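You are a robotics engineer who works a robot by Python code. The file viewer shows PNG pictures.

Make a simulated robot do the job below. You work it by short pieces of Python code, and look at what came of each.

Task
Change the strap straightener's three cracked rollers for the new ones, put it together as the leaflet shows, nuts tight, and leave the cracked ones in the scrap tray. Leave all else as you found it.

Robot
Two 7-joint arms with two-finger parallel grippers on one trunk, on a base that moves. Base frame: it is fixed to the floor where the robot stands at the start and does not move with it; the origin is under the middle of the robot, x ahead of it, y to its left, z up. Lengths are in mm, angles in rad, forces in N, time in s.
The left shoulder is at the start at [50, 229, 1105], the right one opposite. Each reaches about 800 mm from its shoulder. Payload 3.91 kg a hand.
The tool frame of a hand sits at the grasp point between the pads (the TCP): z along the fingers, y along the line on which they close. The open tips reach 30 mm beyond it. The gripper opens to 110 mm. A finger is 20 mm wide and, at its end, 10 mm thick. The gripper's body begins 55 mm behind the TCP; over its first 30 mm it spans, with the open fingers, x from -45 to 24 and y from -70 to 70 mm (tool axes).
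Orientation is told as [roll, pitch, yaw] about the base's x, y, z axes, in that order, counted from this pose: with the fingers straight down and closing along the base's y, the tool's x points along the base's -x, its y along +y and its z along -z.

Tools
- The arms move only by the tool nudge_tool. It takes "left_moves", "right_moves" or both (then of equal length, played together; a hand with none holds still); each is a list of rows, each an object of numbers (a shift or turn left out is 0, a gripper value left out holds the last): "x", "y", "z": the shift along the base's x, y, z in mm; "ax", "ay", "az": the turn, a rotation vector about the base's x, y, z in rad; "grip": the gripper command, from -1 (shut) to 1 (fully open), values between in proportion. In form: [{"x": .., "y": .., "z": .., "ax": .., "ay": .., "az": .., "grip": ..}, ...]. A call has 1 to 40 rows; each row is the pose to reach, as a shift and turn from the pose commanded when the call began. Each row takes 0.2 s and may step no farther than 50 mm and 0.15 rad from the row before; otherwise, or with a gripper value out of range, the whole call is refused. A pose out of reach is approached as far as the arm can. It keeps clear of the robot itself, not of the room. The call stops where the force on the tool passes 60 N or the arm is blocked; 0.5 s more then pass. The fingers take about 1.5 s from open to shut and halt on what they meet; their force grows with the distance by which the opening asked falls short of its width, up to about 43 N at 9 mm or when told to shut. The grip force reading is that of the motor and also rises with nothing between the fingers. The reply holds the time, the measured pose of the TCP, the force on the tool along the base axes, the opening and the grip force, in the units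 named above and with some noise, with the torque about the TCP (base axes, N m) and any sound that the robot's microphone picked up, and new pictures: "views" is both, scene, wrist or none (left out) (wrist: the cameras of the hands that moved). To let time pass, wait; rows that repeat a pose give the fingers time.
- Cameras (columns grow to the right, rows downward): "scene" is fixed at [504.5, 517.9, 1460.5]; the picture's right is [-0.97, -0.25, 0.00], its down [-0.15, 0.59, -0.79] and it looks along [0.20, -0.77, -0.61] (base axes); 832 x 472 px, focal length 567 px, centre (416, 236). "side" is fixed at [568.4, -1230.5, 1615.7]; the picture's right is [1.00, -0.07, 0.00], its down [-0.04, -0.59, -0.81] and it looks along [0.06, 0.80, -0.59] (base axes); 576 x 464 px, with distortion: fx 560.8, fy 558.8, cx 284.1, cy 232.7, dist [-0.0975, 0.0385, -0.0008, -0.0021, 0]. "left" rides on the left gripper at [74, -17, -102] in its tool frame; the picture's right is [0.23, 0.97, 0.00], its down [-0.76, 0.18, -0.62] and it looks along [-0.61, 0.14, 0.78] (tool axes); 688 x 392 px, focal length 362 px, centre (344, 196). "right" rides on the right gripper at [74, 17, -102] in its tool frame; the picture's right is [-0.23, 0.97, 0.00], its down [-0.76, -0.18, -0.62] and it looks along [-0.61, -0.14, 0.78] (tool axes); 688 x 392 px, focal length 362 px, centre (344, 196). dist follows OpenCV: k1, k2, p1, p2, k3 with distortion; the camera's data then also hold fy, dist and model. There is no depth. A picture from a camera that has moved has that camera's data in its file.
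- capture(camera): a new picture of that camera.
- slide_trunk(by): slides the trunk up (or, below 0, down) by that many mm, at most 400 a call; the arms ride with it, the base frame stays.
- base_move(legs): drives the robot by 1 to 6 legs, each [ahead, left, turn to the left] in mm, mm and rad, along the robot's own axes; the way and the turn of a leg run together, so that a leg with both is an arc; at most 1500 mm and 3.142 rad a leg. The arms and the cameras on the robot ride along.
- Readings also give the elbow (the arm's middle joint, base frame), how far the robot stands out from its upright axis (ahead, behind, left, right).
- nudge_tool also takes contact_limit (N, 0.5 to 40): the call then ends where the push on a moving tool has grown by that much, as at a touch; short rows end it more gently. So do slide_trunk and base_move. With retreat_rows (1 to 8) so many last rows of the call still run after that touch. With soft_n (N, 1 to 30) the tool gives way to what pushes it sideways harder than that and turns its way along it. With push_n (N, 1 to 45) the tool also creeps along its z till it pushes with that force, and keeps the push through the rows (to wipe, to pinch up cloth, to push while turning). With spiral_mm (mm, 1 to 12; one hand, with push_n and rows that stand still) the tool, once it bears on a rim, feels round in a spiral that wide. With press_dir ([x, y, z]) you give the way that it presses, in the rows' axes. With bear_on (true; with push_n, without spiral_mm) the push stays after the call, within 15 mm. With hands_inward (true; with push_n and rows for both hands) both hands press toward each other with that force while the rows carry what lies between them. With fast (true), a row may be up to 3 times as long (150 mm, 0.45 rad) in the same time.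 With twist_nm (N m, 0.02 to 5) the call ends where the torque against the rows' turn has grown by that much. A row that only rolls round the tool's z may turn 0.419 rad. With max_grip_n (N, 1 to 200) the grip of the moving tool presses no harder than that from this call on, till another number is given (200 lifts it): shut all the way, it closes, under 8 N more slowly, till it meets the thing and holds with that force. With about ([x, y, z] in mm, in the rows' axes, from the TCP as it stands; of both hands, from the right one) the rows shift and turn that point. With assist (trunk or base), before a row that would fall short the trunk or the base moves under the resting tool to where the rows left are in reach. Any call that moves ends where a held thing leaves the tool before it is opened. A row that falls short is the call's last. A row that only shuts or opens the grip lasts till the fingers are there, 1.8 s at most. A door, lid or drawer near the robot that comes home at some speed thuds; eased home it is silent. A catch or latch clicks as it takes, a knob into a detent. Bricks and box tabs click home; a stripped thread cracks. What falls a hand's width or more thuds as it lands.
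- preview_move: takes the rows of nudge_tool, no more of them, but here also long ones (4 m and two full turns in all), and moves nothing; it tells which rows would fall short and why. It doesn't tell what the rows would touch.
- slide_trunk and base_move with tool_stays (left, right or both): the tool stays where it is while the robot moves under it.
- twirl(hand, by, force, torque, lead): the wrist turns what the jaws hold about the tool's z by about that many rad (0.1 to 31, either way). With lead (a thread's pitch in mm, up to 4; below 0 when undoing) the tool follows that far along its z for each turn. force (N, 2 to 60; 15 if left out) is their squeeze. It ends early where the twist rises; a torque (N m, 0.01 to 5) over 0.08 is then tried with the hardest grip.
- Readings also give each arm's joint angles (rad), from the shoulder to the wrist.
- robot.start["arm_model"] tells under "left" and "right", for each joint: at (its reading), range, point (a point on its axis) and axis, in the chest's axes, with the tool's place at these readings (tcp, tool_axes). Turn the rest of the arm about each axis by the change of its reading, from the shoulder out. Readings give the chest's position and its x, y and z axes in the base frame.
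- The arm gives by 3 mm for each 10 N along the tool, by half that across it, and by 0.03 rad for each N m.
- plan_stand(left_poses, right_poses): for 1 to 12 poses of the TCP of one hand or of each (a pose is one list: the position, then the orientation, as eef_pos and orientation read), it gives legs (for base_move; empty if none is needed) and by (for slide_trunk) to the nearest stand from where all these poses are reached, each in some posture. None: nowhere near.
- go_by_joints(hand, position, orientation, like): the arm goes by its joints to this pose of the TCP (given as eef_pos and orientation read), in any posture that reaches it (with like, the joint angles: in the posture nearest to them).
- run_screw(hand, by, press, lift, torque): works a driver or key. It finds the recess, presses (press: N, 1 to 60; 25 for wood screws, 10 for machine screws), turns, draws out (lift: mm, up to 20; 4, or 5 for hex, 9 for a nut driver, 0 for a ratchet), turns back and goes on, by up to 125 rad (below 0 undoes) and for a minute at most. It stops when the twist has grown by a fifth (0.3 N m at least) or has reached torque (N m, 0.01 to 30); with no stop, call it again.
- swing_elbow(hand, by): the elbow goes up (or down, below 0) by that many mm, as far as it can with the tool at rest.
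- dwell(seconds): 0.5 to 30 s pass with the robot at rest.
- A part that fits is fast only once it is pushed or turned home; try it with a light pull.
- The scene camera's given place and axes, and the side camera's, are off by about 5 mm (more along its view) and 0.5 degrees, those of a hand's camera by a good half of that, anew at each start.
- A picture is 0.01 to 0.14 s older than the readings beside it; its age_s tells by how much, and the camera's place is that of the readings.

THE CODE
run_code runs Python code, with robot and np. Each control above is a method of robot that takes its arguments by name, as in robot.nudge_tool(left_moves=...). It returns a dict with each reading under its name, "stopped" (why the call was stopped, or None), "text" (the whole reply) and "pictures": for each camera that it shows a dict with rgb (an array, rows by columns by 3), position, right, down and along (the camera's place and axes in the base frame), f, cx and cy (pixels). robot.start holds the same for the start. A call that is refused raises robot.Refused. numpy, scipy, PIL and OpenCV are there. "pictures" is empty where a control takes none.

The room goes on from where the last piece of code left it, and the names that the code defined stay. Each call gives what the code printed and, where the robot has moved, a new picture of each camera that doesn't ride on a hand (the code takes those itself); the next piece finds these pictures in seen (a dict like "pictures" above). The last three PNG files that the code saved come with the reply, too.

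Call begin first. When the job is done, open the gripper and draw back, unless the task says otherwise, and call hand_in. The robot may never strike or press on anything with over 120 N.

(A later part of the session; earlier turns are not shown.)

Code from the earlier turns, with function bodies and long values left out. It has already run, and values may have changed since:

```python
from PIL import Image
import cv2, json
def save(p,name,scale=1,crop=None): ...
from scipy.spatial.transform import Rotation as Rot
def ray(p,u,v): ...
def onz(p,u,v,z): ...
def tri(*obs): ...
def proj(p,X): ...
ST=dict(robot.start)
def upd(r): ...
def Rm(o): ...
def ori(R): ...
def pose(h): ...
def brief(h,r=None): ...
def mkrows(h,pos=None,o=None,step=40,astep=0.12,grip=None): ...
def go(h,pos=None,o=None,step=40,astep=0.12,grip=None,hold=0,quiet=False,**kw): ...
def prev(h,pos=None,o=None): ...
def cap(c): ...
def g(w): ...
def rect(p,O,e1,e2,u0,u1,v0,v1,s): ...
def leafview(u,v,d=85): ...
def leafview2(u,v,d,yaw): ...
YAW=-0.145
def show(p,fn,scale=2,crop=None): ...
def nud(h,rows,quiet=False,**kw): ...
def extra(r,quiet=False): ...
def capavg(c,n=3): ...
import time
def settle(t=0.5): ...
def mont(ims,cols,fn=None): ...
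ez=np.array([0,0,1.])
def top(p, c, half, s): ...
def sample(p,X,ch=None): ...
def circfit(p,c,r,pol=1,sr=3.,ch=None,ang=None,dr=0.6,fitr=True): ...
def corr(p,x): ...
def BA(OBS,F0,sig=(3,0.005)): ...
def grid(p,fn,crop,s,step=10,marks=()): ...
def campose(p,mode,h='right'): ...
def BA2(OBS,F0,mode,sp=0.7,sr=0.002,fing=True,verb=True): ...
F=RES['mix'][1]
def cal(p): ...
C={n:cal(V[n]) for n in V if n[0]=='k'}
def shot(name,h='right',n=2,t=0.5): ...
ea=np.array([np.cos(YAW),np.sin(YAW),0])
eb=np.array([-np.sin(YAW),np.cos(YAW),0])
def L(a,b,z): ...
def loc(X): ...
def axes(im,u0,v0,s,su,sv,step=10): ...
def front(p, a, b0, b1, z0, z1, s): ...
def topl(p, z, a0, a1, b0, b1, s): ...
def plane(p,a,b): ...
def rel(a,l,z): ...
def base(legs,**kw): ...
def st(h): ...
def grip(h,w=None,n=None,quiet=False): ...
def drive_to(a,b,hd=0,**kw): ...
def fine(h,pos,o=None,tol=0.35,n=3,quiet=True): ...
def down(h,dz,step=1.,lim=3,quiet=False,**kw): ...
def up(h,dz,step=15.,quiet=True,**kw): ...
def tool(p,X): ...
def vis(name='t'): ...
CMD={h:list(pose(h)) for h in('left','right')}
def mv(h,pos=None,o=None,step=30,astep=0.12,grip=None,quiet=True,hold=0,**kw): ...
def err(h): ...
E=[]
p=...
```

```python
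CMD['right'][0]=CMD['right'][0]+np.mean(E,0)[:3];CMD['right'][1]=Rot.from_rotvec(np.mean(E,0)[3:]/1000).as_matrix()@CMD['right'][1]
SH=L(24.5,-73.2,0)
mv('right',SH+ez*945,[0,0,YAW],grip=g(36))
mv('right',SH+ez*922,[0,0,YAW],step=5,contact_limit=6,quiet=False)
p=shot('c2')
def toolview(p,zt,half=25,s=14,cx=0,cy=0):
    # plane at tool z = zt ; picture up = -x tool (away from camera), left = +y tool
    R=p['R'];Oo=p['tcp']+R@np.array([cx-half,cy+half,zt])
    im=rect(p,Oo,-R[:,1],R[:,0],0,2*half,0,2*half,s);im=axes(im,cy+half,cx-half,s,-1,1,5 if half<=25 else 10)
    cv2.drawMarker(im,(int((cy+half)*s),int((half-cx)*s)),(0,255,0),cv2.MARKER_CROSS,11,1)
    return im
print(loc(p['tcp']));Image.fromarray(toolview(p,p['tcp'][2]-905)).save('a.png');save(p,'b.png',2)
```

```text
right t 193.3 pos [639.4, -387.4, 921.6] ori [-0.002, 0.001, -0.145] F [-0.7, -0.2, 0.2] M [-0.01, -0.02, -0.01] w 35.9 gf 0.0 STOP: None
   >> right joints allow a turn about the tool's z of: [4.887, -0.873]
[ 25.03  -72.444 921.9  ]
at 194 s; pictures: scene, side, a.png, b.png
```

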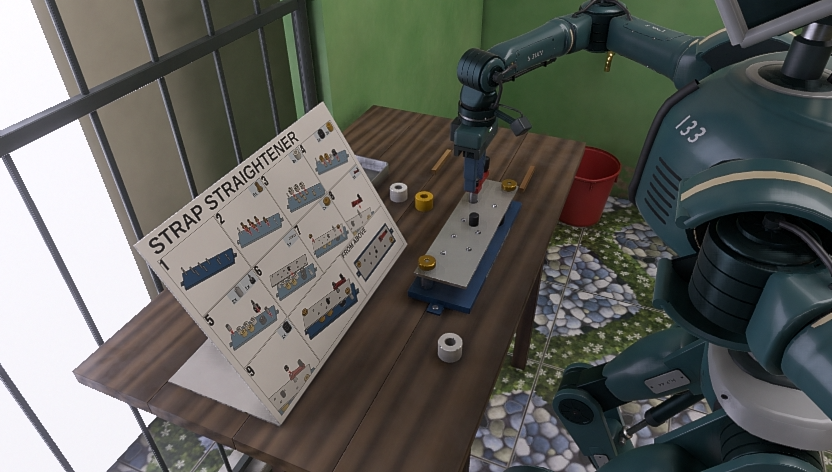

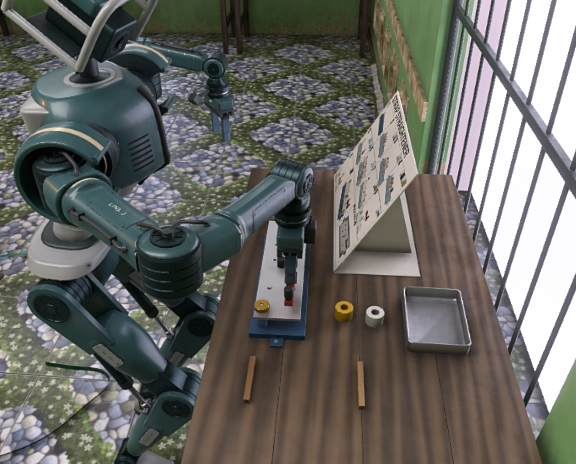

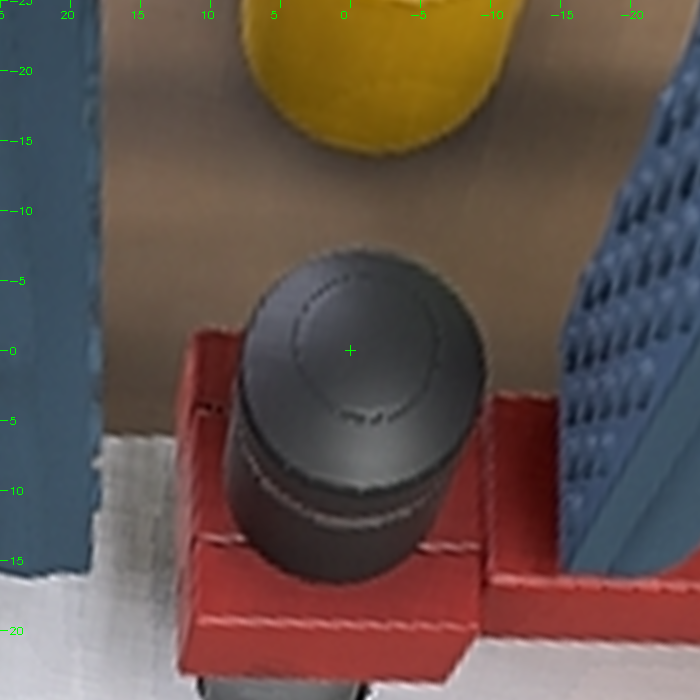

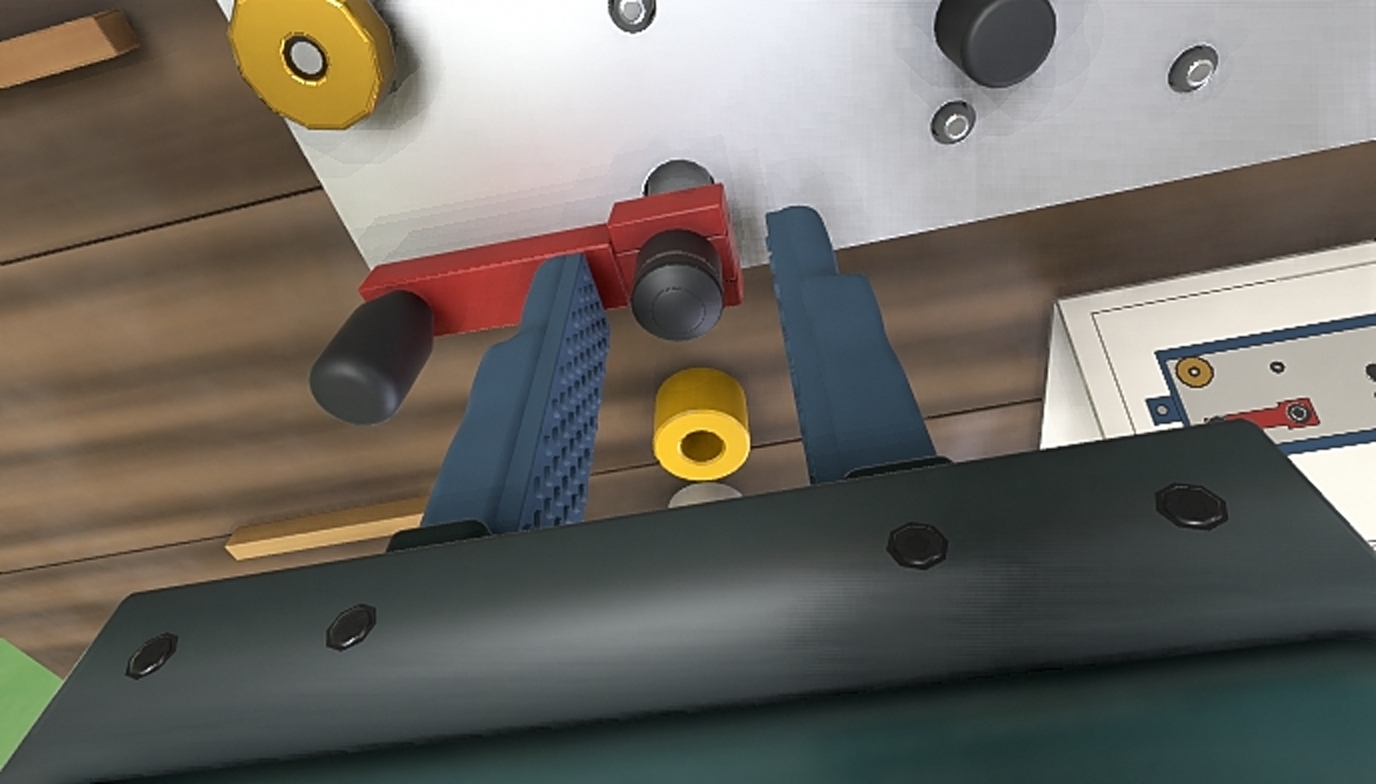

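```python
def sh(h,a=0,b=0,z=0,**kw): return mv(h,CMD[h][0]+ea*a+eb*b+ez*z,**kw)
sh('right',0,-1.1,0)
grip('right',None,30)
p=shot('c3');print(ST['right_mean force'],loc(p['tcp']))
sh('right',z=10,step=1,contact_limit=12,quiet=False)
p=shot('c4');print(ST['right_mean force'],loc(p['tcp']))
mont([grid(C[n],None,(270,60,420,200),4,20) for n in('c3','c4')],2,'a.png');
```

```text
right t 195.4 pos [637.9, -388.9, 922.1] ori [-0.002, 0.001, -0.145] F [1.7, 0.2, -0.8] M [0.0, 0.01, 0.01] w 17.1 gf 27.1 STOP: None
   >> right joints allow a turn about the tool's z of: [4.887, -0.873]
[0.0, 0.27, -0.24] [ 23.975 -74.215 922.1  ]
right t 198.2 pos [639.1, -389.7, 932.6] ori [-0.002, 0.001, -0.145] F [0.1, -0.3, -0.5] M [-0.01, 0.0, -0.02] w 17.1 gf 27.0 STOP: None
   >> right joints allow a turn about the tool's z of: [5.061, -0.873] | heard: pop
[-0.17, 0.14, -0.03] [ 25.292 -74.932 932.5  ]
at 199 s; pictures: scene, side, a.png
```

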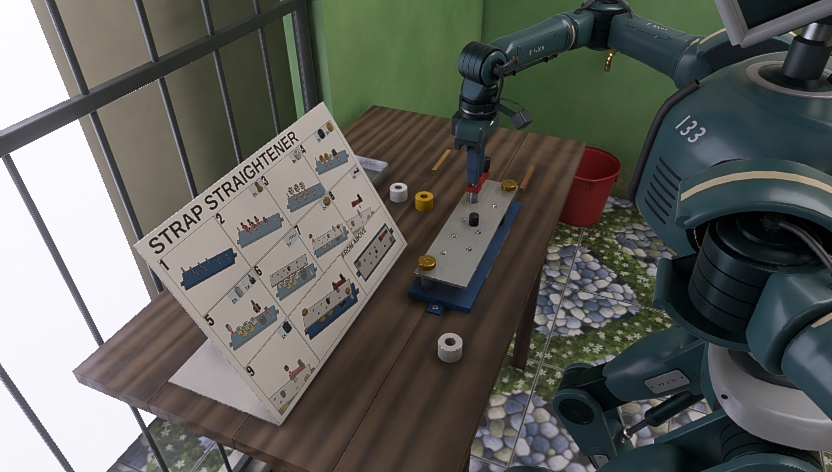

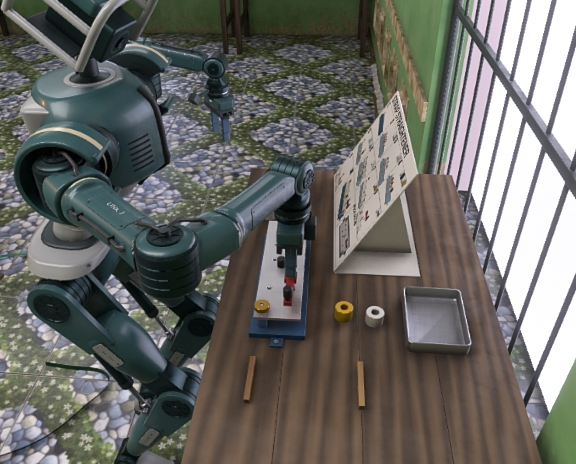

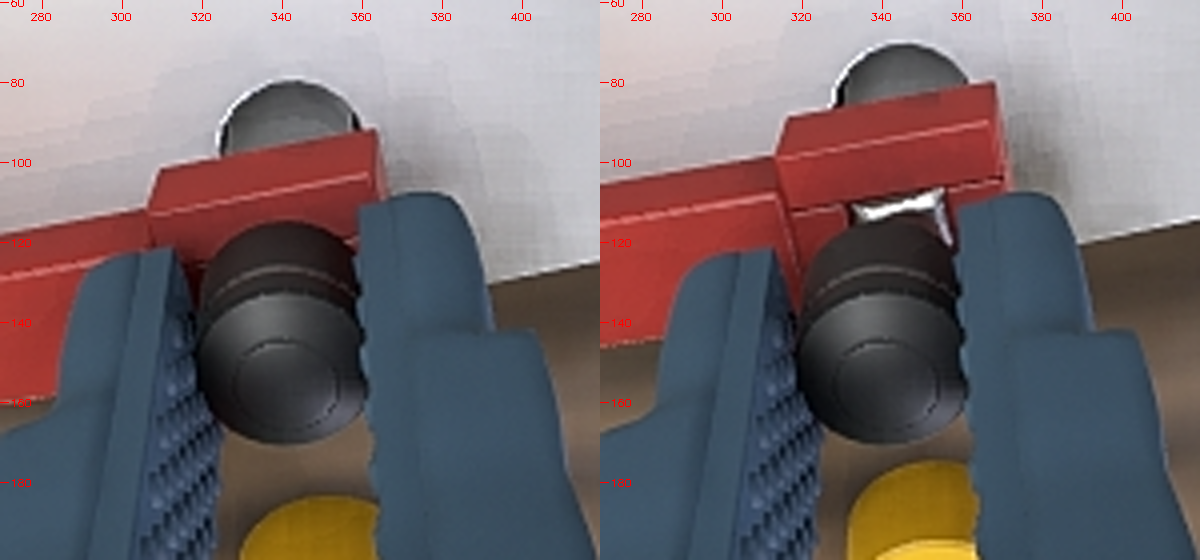

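```python
sh('right',z=25,step=5,contact_limit=8)
sh('right',a=-25,z=5);p=shot('c5');save(p,'a.png',4,(200,40,480,220))
mv('right',L(0,-73,980))
mv('right',L(185,-185,960));mv('right',L(185,-185,843));settle()
sh('right',z=-14,step=0.7,contact_limit=2.5,quiet=False);settle();print(ST['right_mean force'],loc(ST['right_eef_pos']),CMD['right'][0])
```

```text
right t 210.2 pos [782.0, -521.3, 832.3] ori [-0.002, 0.001, -0.145] F [-0.3, -0.2, 0.3] M [0.0, -0.03, 0.0] w 17.1 gf 27.3 STOP: stopped in row 20 (right hand): the force on the tool changed by as much as was asked; the commanded pose now lies on the row's line, as far along as the tool got
   >> right joints allow a turn about the tool's z of: [5.76, -0.175] | stopped in row 20 (right hand): the force on the tool changed by as much as was asked; the commanded pose now lies on the row's line, as far along as the tool got
[0.13, 0.38, 0.19] [ 185.708 -184.503  832.3  ] [ 781.327 -521.79   832.3  ]
at 211 s; pictures: scene, side, a.png
```

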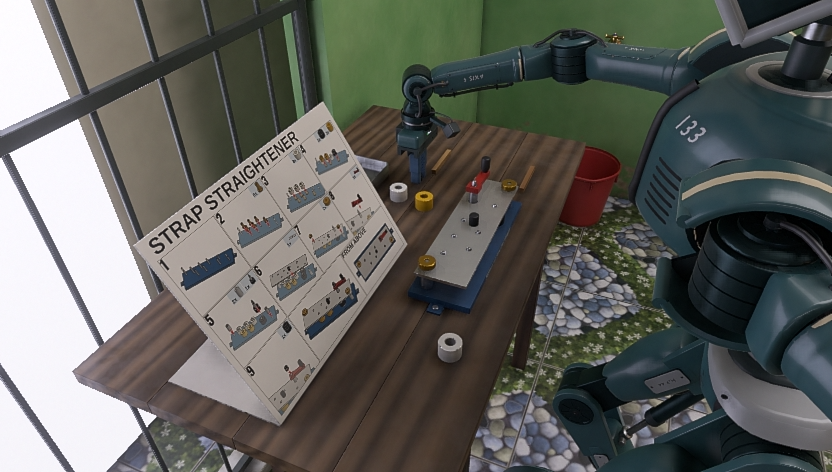

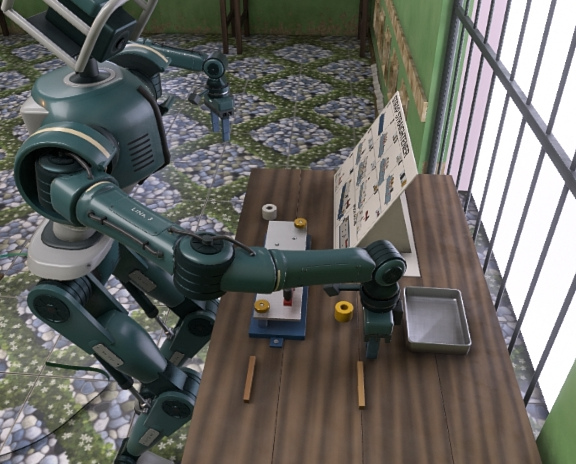

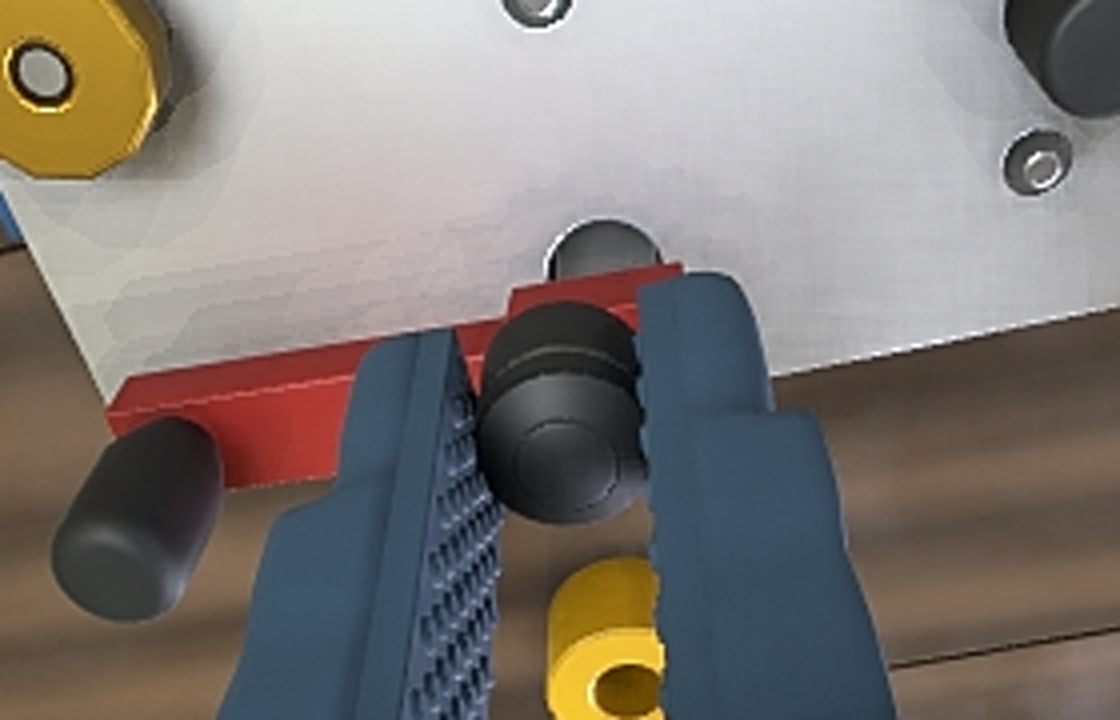

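```python
grip('right',40);sh('right',z=40,step=10);p=shot('cap1');save(p,'b.png',3,(200,20,480,220))
CAP=L(185.5,-184.7,832.5)
mv('right',L(150,-150,980));HY=YAW-np.pi/2
mv('right',L(24.3,-98,965),[0,0,HY]);p=shot('d1')
Image.fromarray(topl(p,887,50,0,-45,-150,12)).save('a.png');save(p,'c.png',2)
```

```text
right t 211.5 pos [782.1, -521.4, 832.3] ori [-0.002, 0.001, -0.145] F [0.6, 0.0, -0.2] M [0.0, -0.01, -0.01] w 40.1 gf 0.0 STOP: None
   >> right joints allow a turn about the tool's z of: [5.76, -0.175]
at 218 s; pictures: scene, side, b.png, a.png, c.png
```

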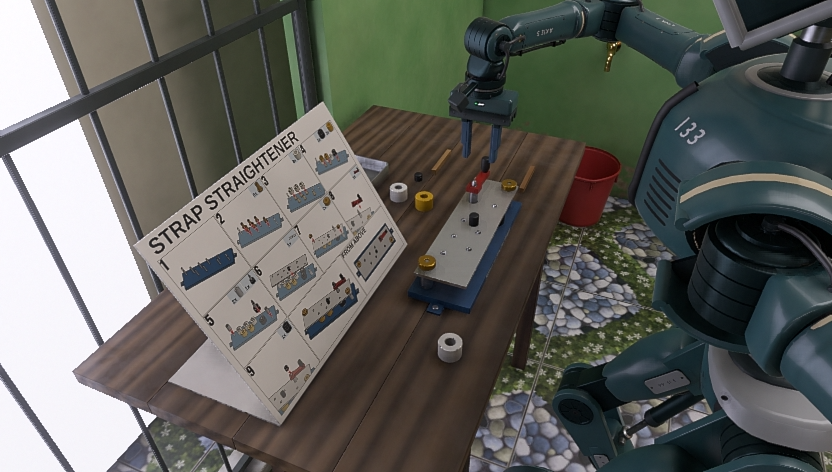

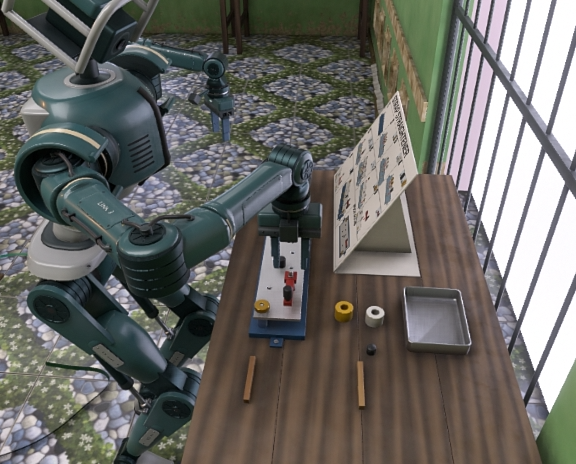

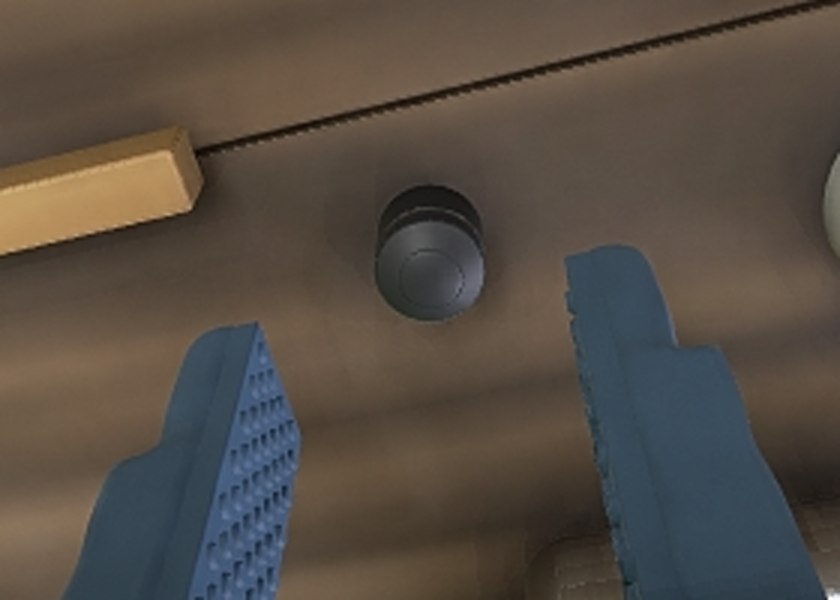

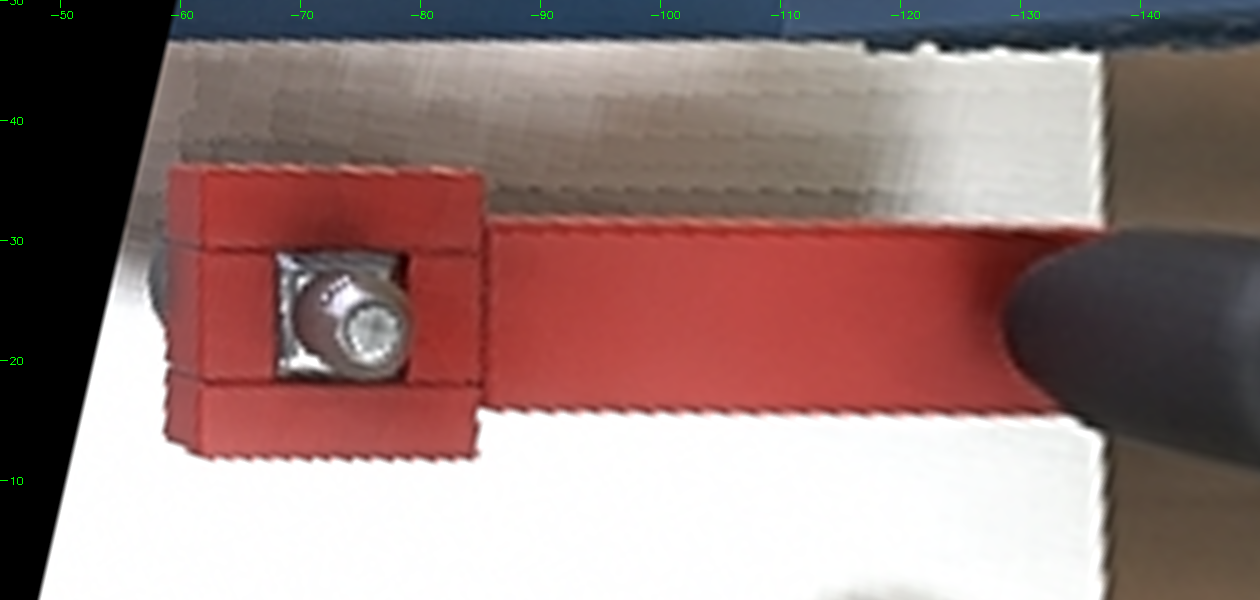

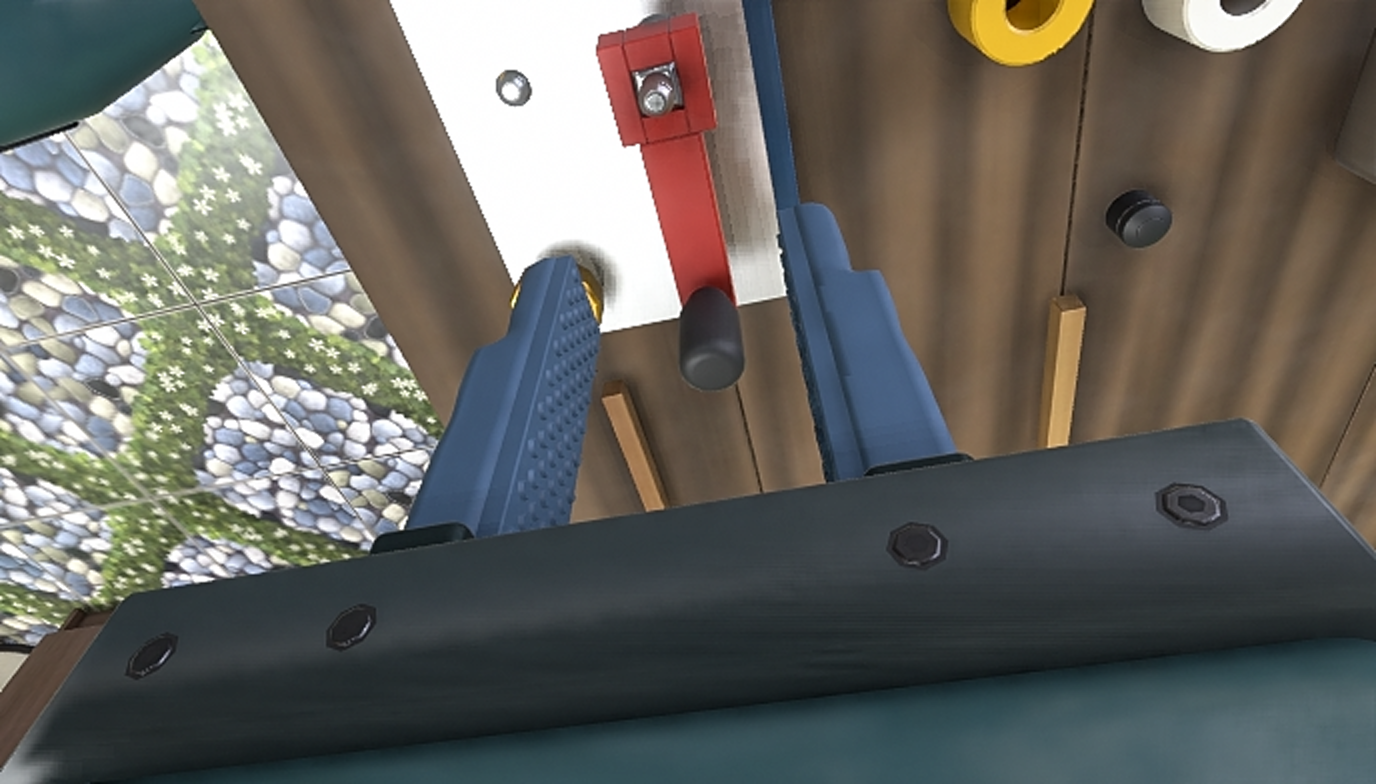

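```python
mv('right',L(23.8,-100,925),[0,0,HY],step=15);mv('right',L(23.8,-100,908),[0,0,HY],step=4,contact_limit=5)
p=shot('d2');print(loc(p['tcp']),err('right'));Image.fromarray(toolview(p,p['tcp'][2]-886.5,45,10)).save('a.png')
```

```text
[  23.168 -101.215  908.6  ] [-0.801 -1.11   0.6   -2.849 -5.646 -1.198]
at 221 s; pictures: scene, side, a.png
```

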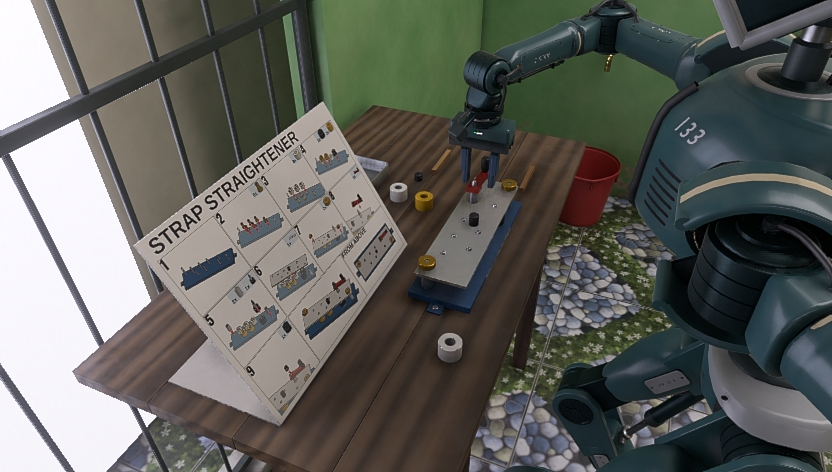

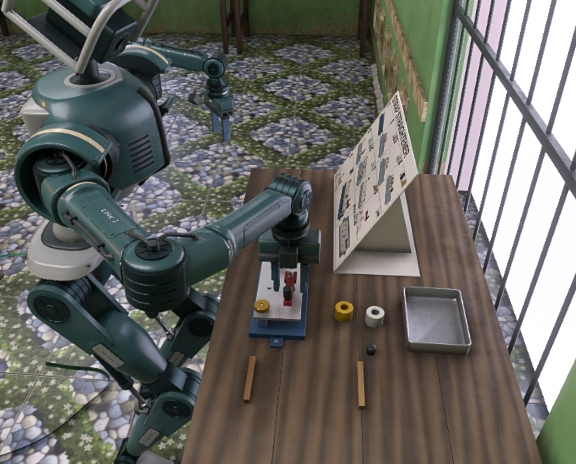

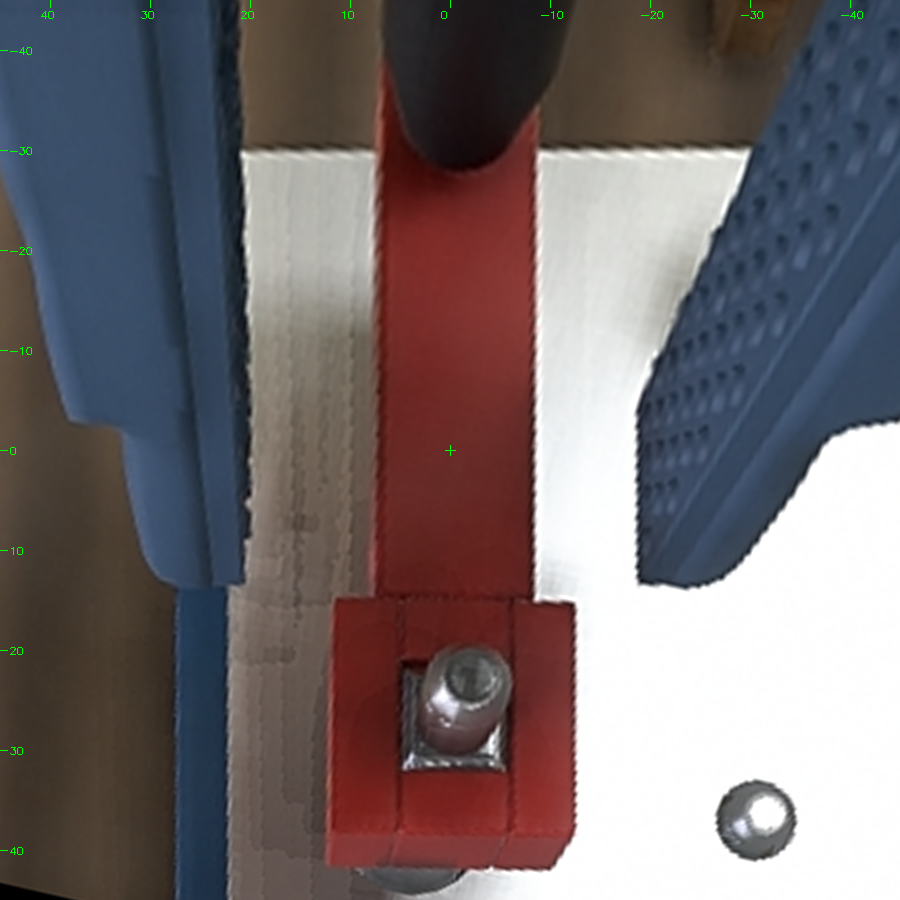

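```python
grip('right',None,25);p=shot('d3');print(ST['right_mean force'])
sh('right',z=16,step=1,contact_limit=10,quiet=False);p=shot('d4');print(ST['right_mean force'],loc(p['tcp']))
if not ST['stopped'] and loc(p['tcp'])[2]>921: sh('right',z=24,step=3,contact_limit=8,quiet=False)
shot('d5')
mont([grid(C[n],None,(260,10,420,200),3,20) for n in('d3','d4','d5')],3,'a.png');
```

```text
right t 222.9 pos [633.3, -415.5, 908.6] ori [0.006, -0.002, -1.717] F [0.0, 1.1, -0.2] M [-0.01, 0.01, 0.02] w 14.9 gf 25.3 STOP: None
   >> right joints allow a turn about the tool's z of: [3.491, -2.443]
[-0.17, -0.09, 0.38]
right t 227.1 pos [633.2, -414.0, 921.8] ori [0.006, -0.002, -1.717] F [0.5, 0.2, -0.3] M [-0.02, 0.0, 0.01] w 14.9 gf 24.9 STOP: None
   >> right joints allow a turn about the tool's z of: [3.491, -2.443]
[-0.15, 0.29, -0.57] [ 22.852 -99.745 921.8  ]
right t 229.5 pos [634.9, -413.0, 946.6] ori [0.006, -0.002, -1.717] F [-0.2, 0.6, 0.0] M [0.0, -0.05, -0.01] w 14.9 gf 25.5 STOP: None
   >> right joints allow a turn about the tool's z of: [3.491, -2.443]
at 230 s; pictures: scene, side, a.png
```

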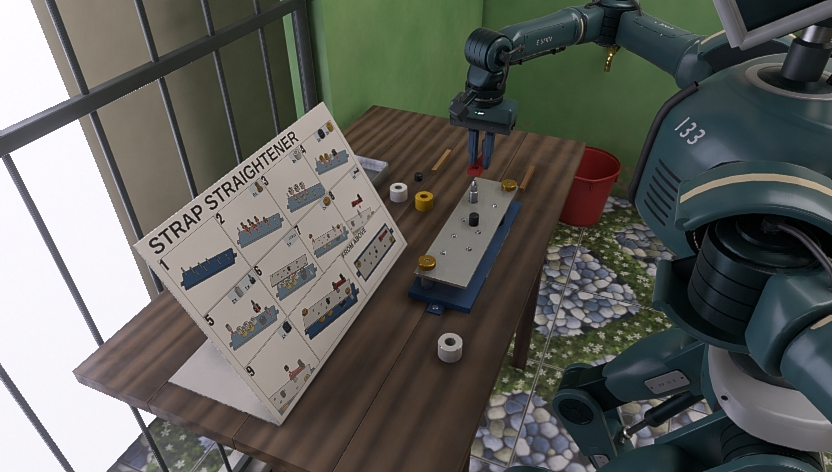

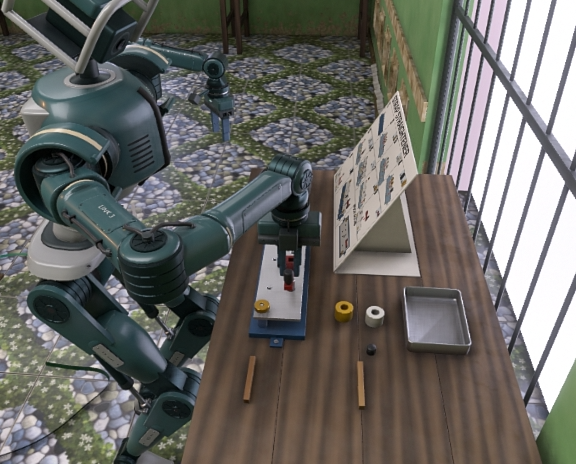

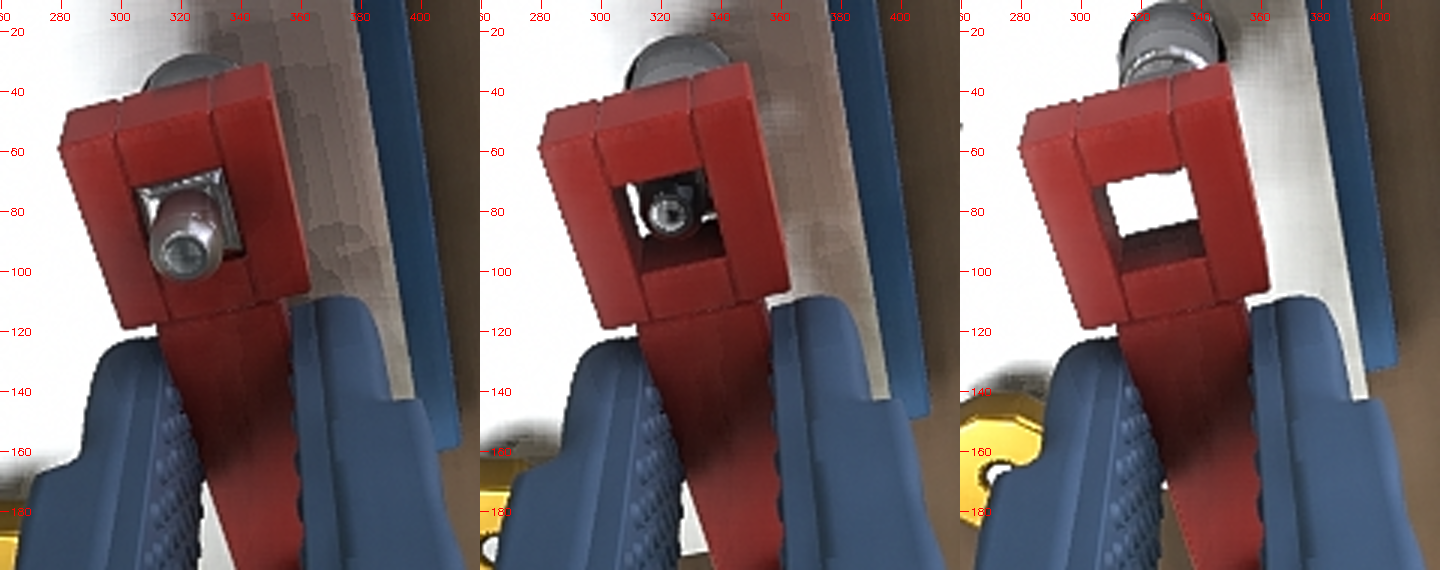

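```python
def tilt(yaw,ra=0,rb=0): return ori(Rot.from_rotvec(ea*ra+eb*rb).as_matrix()@Rm([0,0,yaw]))
mv('right',L(112,-180,950),[0,0,HY]);mv('right',L(112,-180,843),tilt(HY,-0.055));settle()
sh('right',z=-16,step=0.7,contact_limit=2.5,quiet=False);settle();print(ST['right_mean force'],loc(ST['right_eef_pos']))
grip('right',36);sh('right',z=50,step=10);mv('right',None,[0,0,HY]);p=shot('d6');save(p,'a.png',2)
```

```text
right t 237.8 pos [709.9, -505.7, 834.4] ori [0.001, -0.052, -1.715] F [0.3, 0.9, 0.9] M [-0.04, 0.03, -0.02] w 14.9 gf 24.8 STOP: stopped in row 19 (right hand): the force on the tool changed by as much as was asked; the commanded pose now lies on the row's line, as far along as the tool got
   >> right joints allow a turn about the tool's z of: [3.84, -2.094] | stopped in row 19 (right hand): the force on the tool changed by as much as was asked; the commanded pose now lies on the row's line, as far along as the tool got
[-0.19, -0.37, 0.4] [ 111.983 -179.301  834.4  ]
right t 238.8 pos [709.1, -503.9, 832.9] ori [0.002, -0.054, -1.715] F [-0.1, 0.2, -0.2] M [0.0, 0.01, 0.0] w 36.1 gf 0.1 STOP: None
   >> right joints allow a turn about the tool's z of: [3.84, -2.094]
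at 242 s; pictures: scene, side, a.png
```

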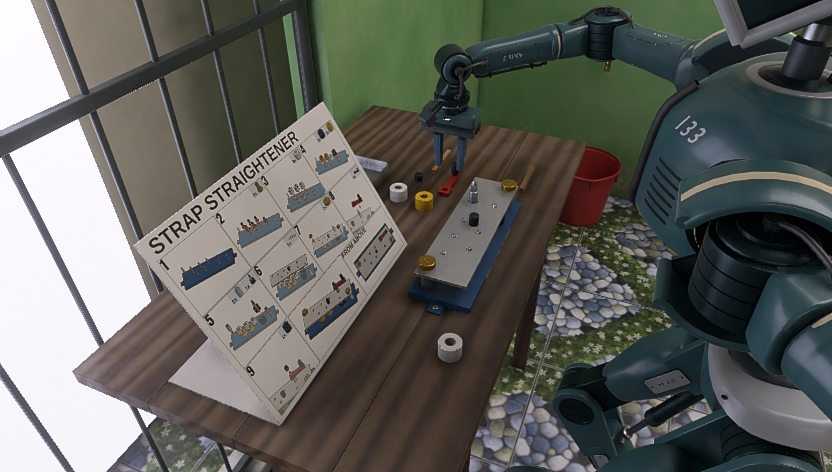

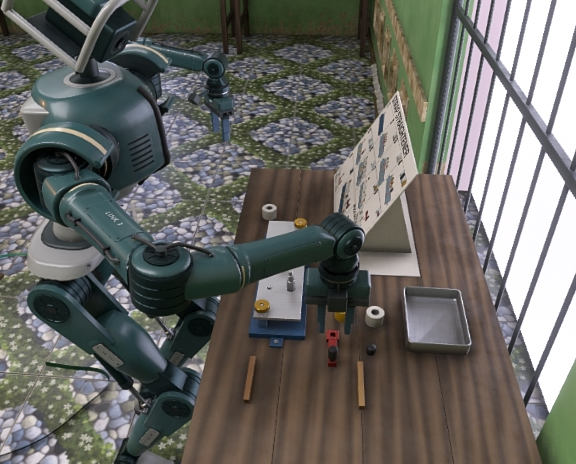

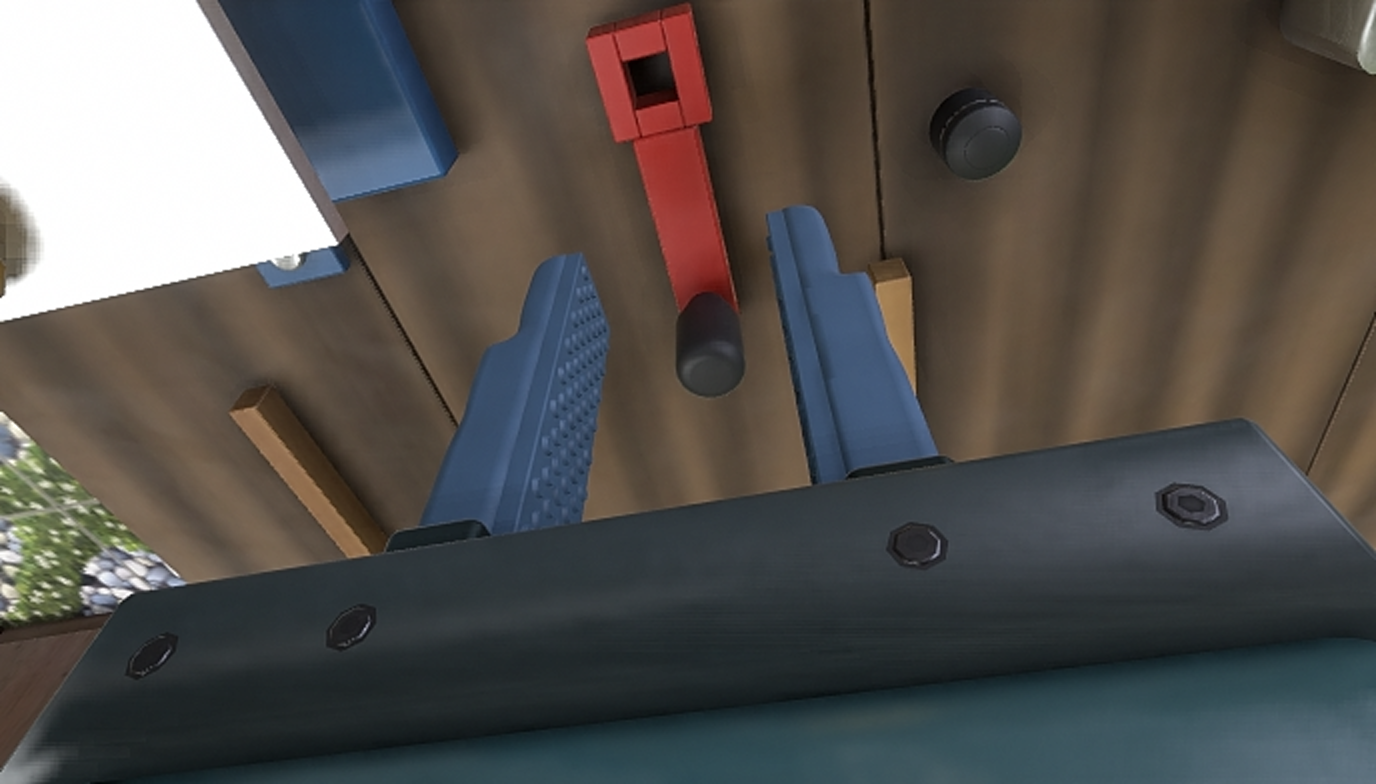

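```python
def stud(p,c0,z=866.5):
    c,r,s=circfit(p,np.array([c0[0],c0[1],z]),3.0,-1,ch=[0,0,1],sr=3);return c,r,s
sh('right',z=80);mv('right',L(-28,-138.4,960),[0,0,HY],grip=g(50))
mv('right',L(-28,-138.4,905),[0,0,HY],step=15)
p=shot('n1');c,r,s=stud(p,F['NB']);print(loc(c),r,s,tool(p,c),loc(p['tcp']),ori(p['R']))
mv('right',L(-28,-138.4,885.5),[0,0,HY],step=4,contact_limit=5)
p=shot('n2');c,r,s=stud(p,F['NB']);print(loc(c),r,s,tool(p,c),loc(p['tcp']),ori(p['R']))
Image.fromarray(toolview(p,p['tcp'][2]-866.5,30,14)).save('a.png')
```

```text
[ -28.347 -138.783  866.5  ] 3.1735081158631457 11.984492504373137 [-2.588  0.367 37.408] [ -28.838 -136.095  903.9  ] [ 0.003 -0.003 -1.716]
[ -28.329 -139.202  866.5  ] 3.102588072084857 10.405109161845237 [-1.297  0.268 18.302] [ -28.677 -137.891  884.8  ] [ 0.004 -0.001 -1.715]
at 248 s; pictures: scene, side, a.png
```

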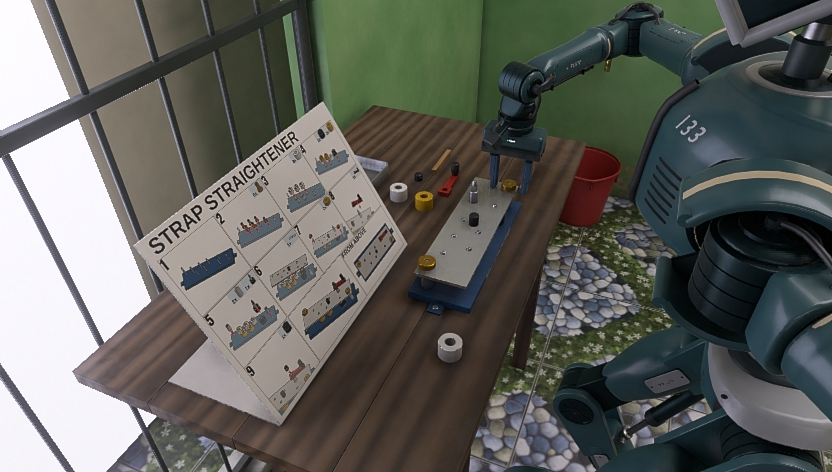

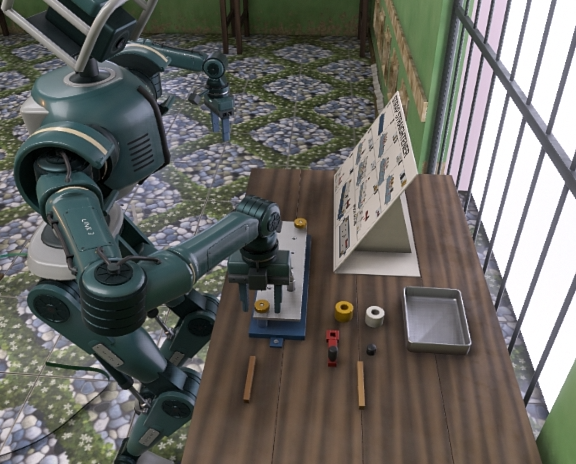

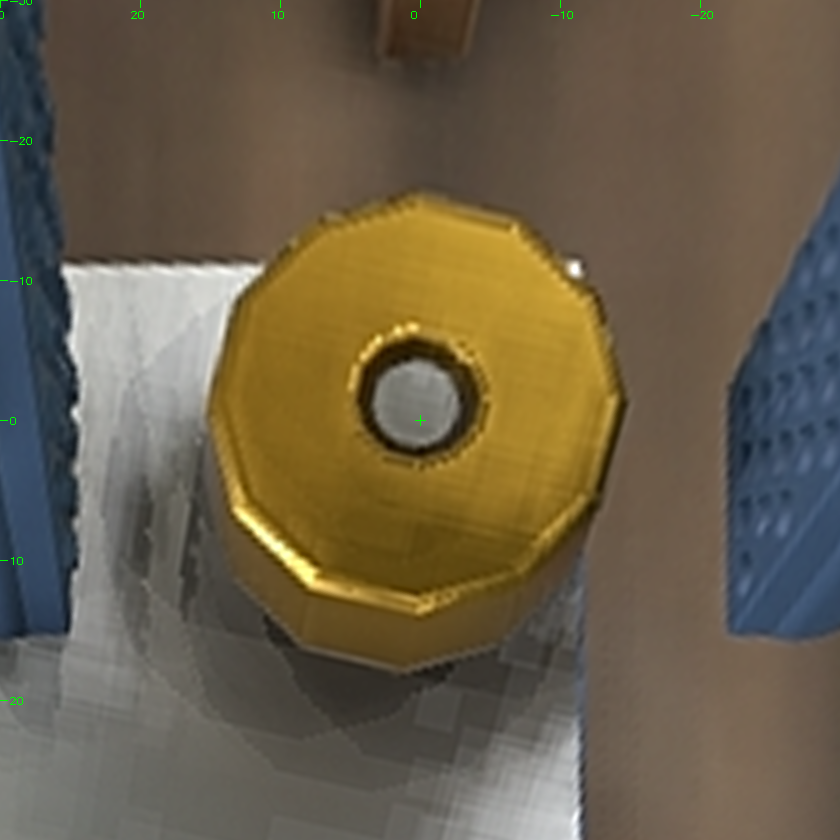

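```python
mv('right',L(-28,-139.3,885.5),[0,0,HY])
for yw in (HY,YAW,HY,YAW-np.pi,HY):
    mv('right',None,[0,0,yw],astep=0.15)
    p=shot('t',n=1);c,r,s=stud(p,F['NB']);print(round(yw,2),loc(c),round(r,2),'tool',tool(p,c),'tcp',loc(p['tcp']),ori(p['R'])[:2]*1000)
```

```text
-1.72 [ -27.399 -139.652  866.5  ] 3.17 tool [ 0.246  0.812 16.903] tcp [ -28.289 -139.855  883.4  ] [ 4.612 -2.594]
-0.14 [ -26.614 -138.788  866.5  ] 3.13 tool [-1.464 -0.031 17.904] tcp [ -28.122 -138.921  884.4  ] [ 8.833 -2.468]
-1.72 [ -28.272 -138.173  866.5  ] 3.11 tool [ 0.213  1.021 17.301] tcp [ -29.312 -138.388  883.8  ] [1.075 0.123]
-3.29 [ -28.658 -137.313  866.5  ] 3.19 tool [ 0.618 -0.574 17.303] tcp [ -29.27  -137.977  883.8  ] [-5.329 -0.469]
-1.72 [ -27.509 -139.043  866.5  ] 3.13 tool [-0.924  1.072 17.606] tcp [ -28.648 -138.089  884.1  ] [ 3.515 -2.033]
at 261 s; pictures: scene, side
```

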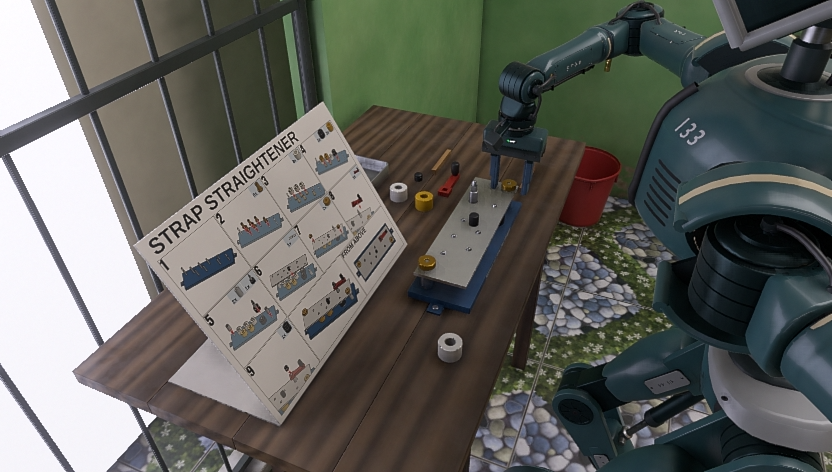

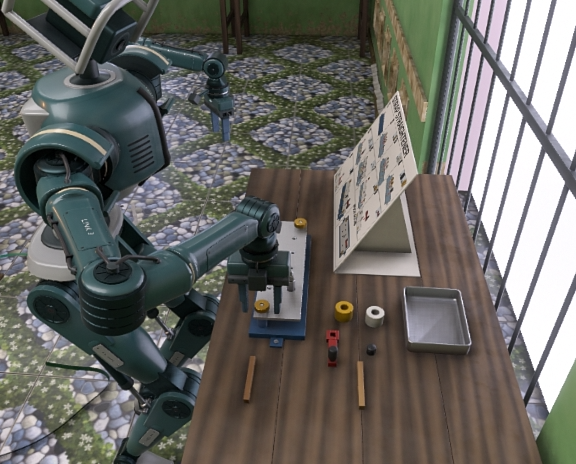

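```python
mv('right',L(-27.1,-139.2,887),[0,0,HY])
p0=shot('n3');print(loc(p0['tcp']))
def tw(h,**kw):
    r=upd(robot.twirl(hand=h,**kw));brief(h);extra(r);print('local',loc(ST[h+'_eef_pos']));return r
tw('right',by=-6.28,force=25,torque=1.5,lead=-1.25)
p=shot('n4')
mont([grid(C[n],None,(260,60,420,220),4,20) for n in('n3','n4')],2,'a.png');
```

```text
[ -27.318 -138.198  886.   ]
right t 296.2 pos [577.4, -445.0, 886.3] ori [-0.001, 0.005, -1.718] F [-0.2, 0.1, -0.4] M [0.0, 0.01, -0.03] w 45.2 gf 0.0 STOP: None
   >> fingers rolled: -6.283 | strokes: 4
local [ -27.883 -138.482  886.3  ]
at 297 s; pictures: scene, side, a.png
```

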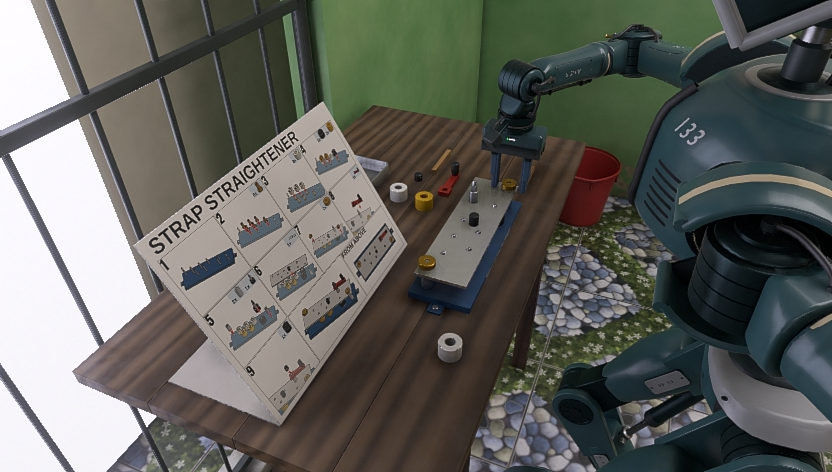

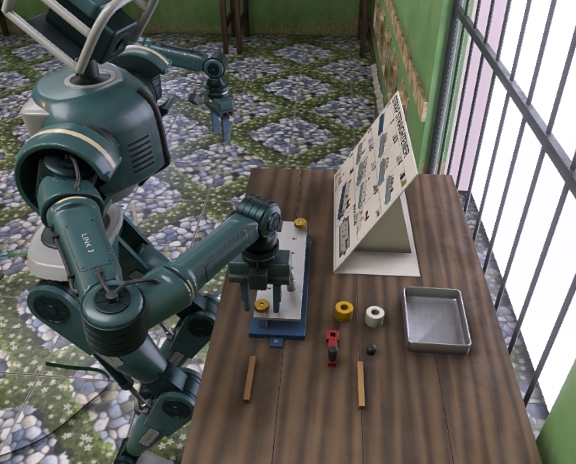

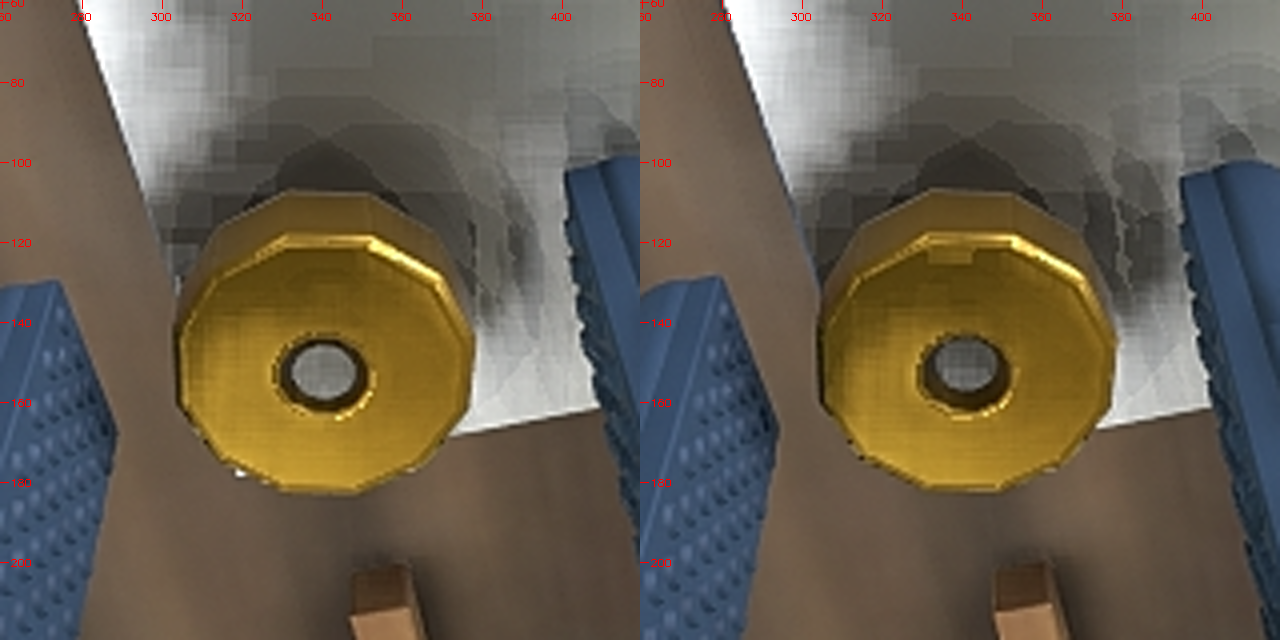

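```python
t0=time.time()
tw('right',by=-25.13,force=15,torque=1.5,lead=-1.25)
p=shot('n5');print(time.time()-t0)
mont([grid(C[n],None,(260,60,420,220),4,20) for n in('n3','n5')],2,'a.png');
```

```text
right t 359.4 pos [577.8, -445.6, 890.3] ori [0.014, -0.002, 0.387] F [0.3, 0.1, -0.4] M [-0.02, 0.03, 0.0] w 45.5 gf 0.1 STOP: None
   >> fingers rolled: -14.661 | strokes: 6
local [ -27.4   -139.018  890.3  ]
49.19751000404358
at 360 s; pictures: scene, side, a.png
```

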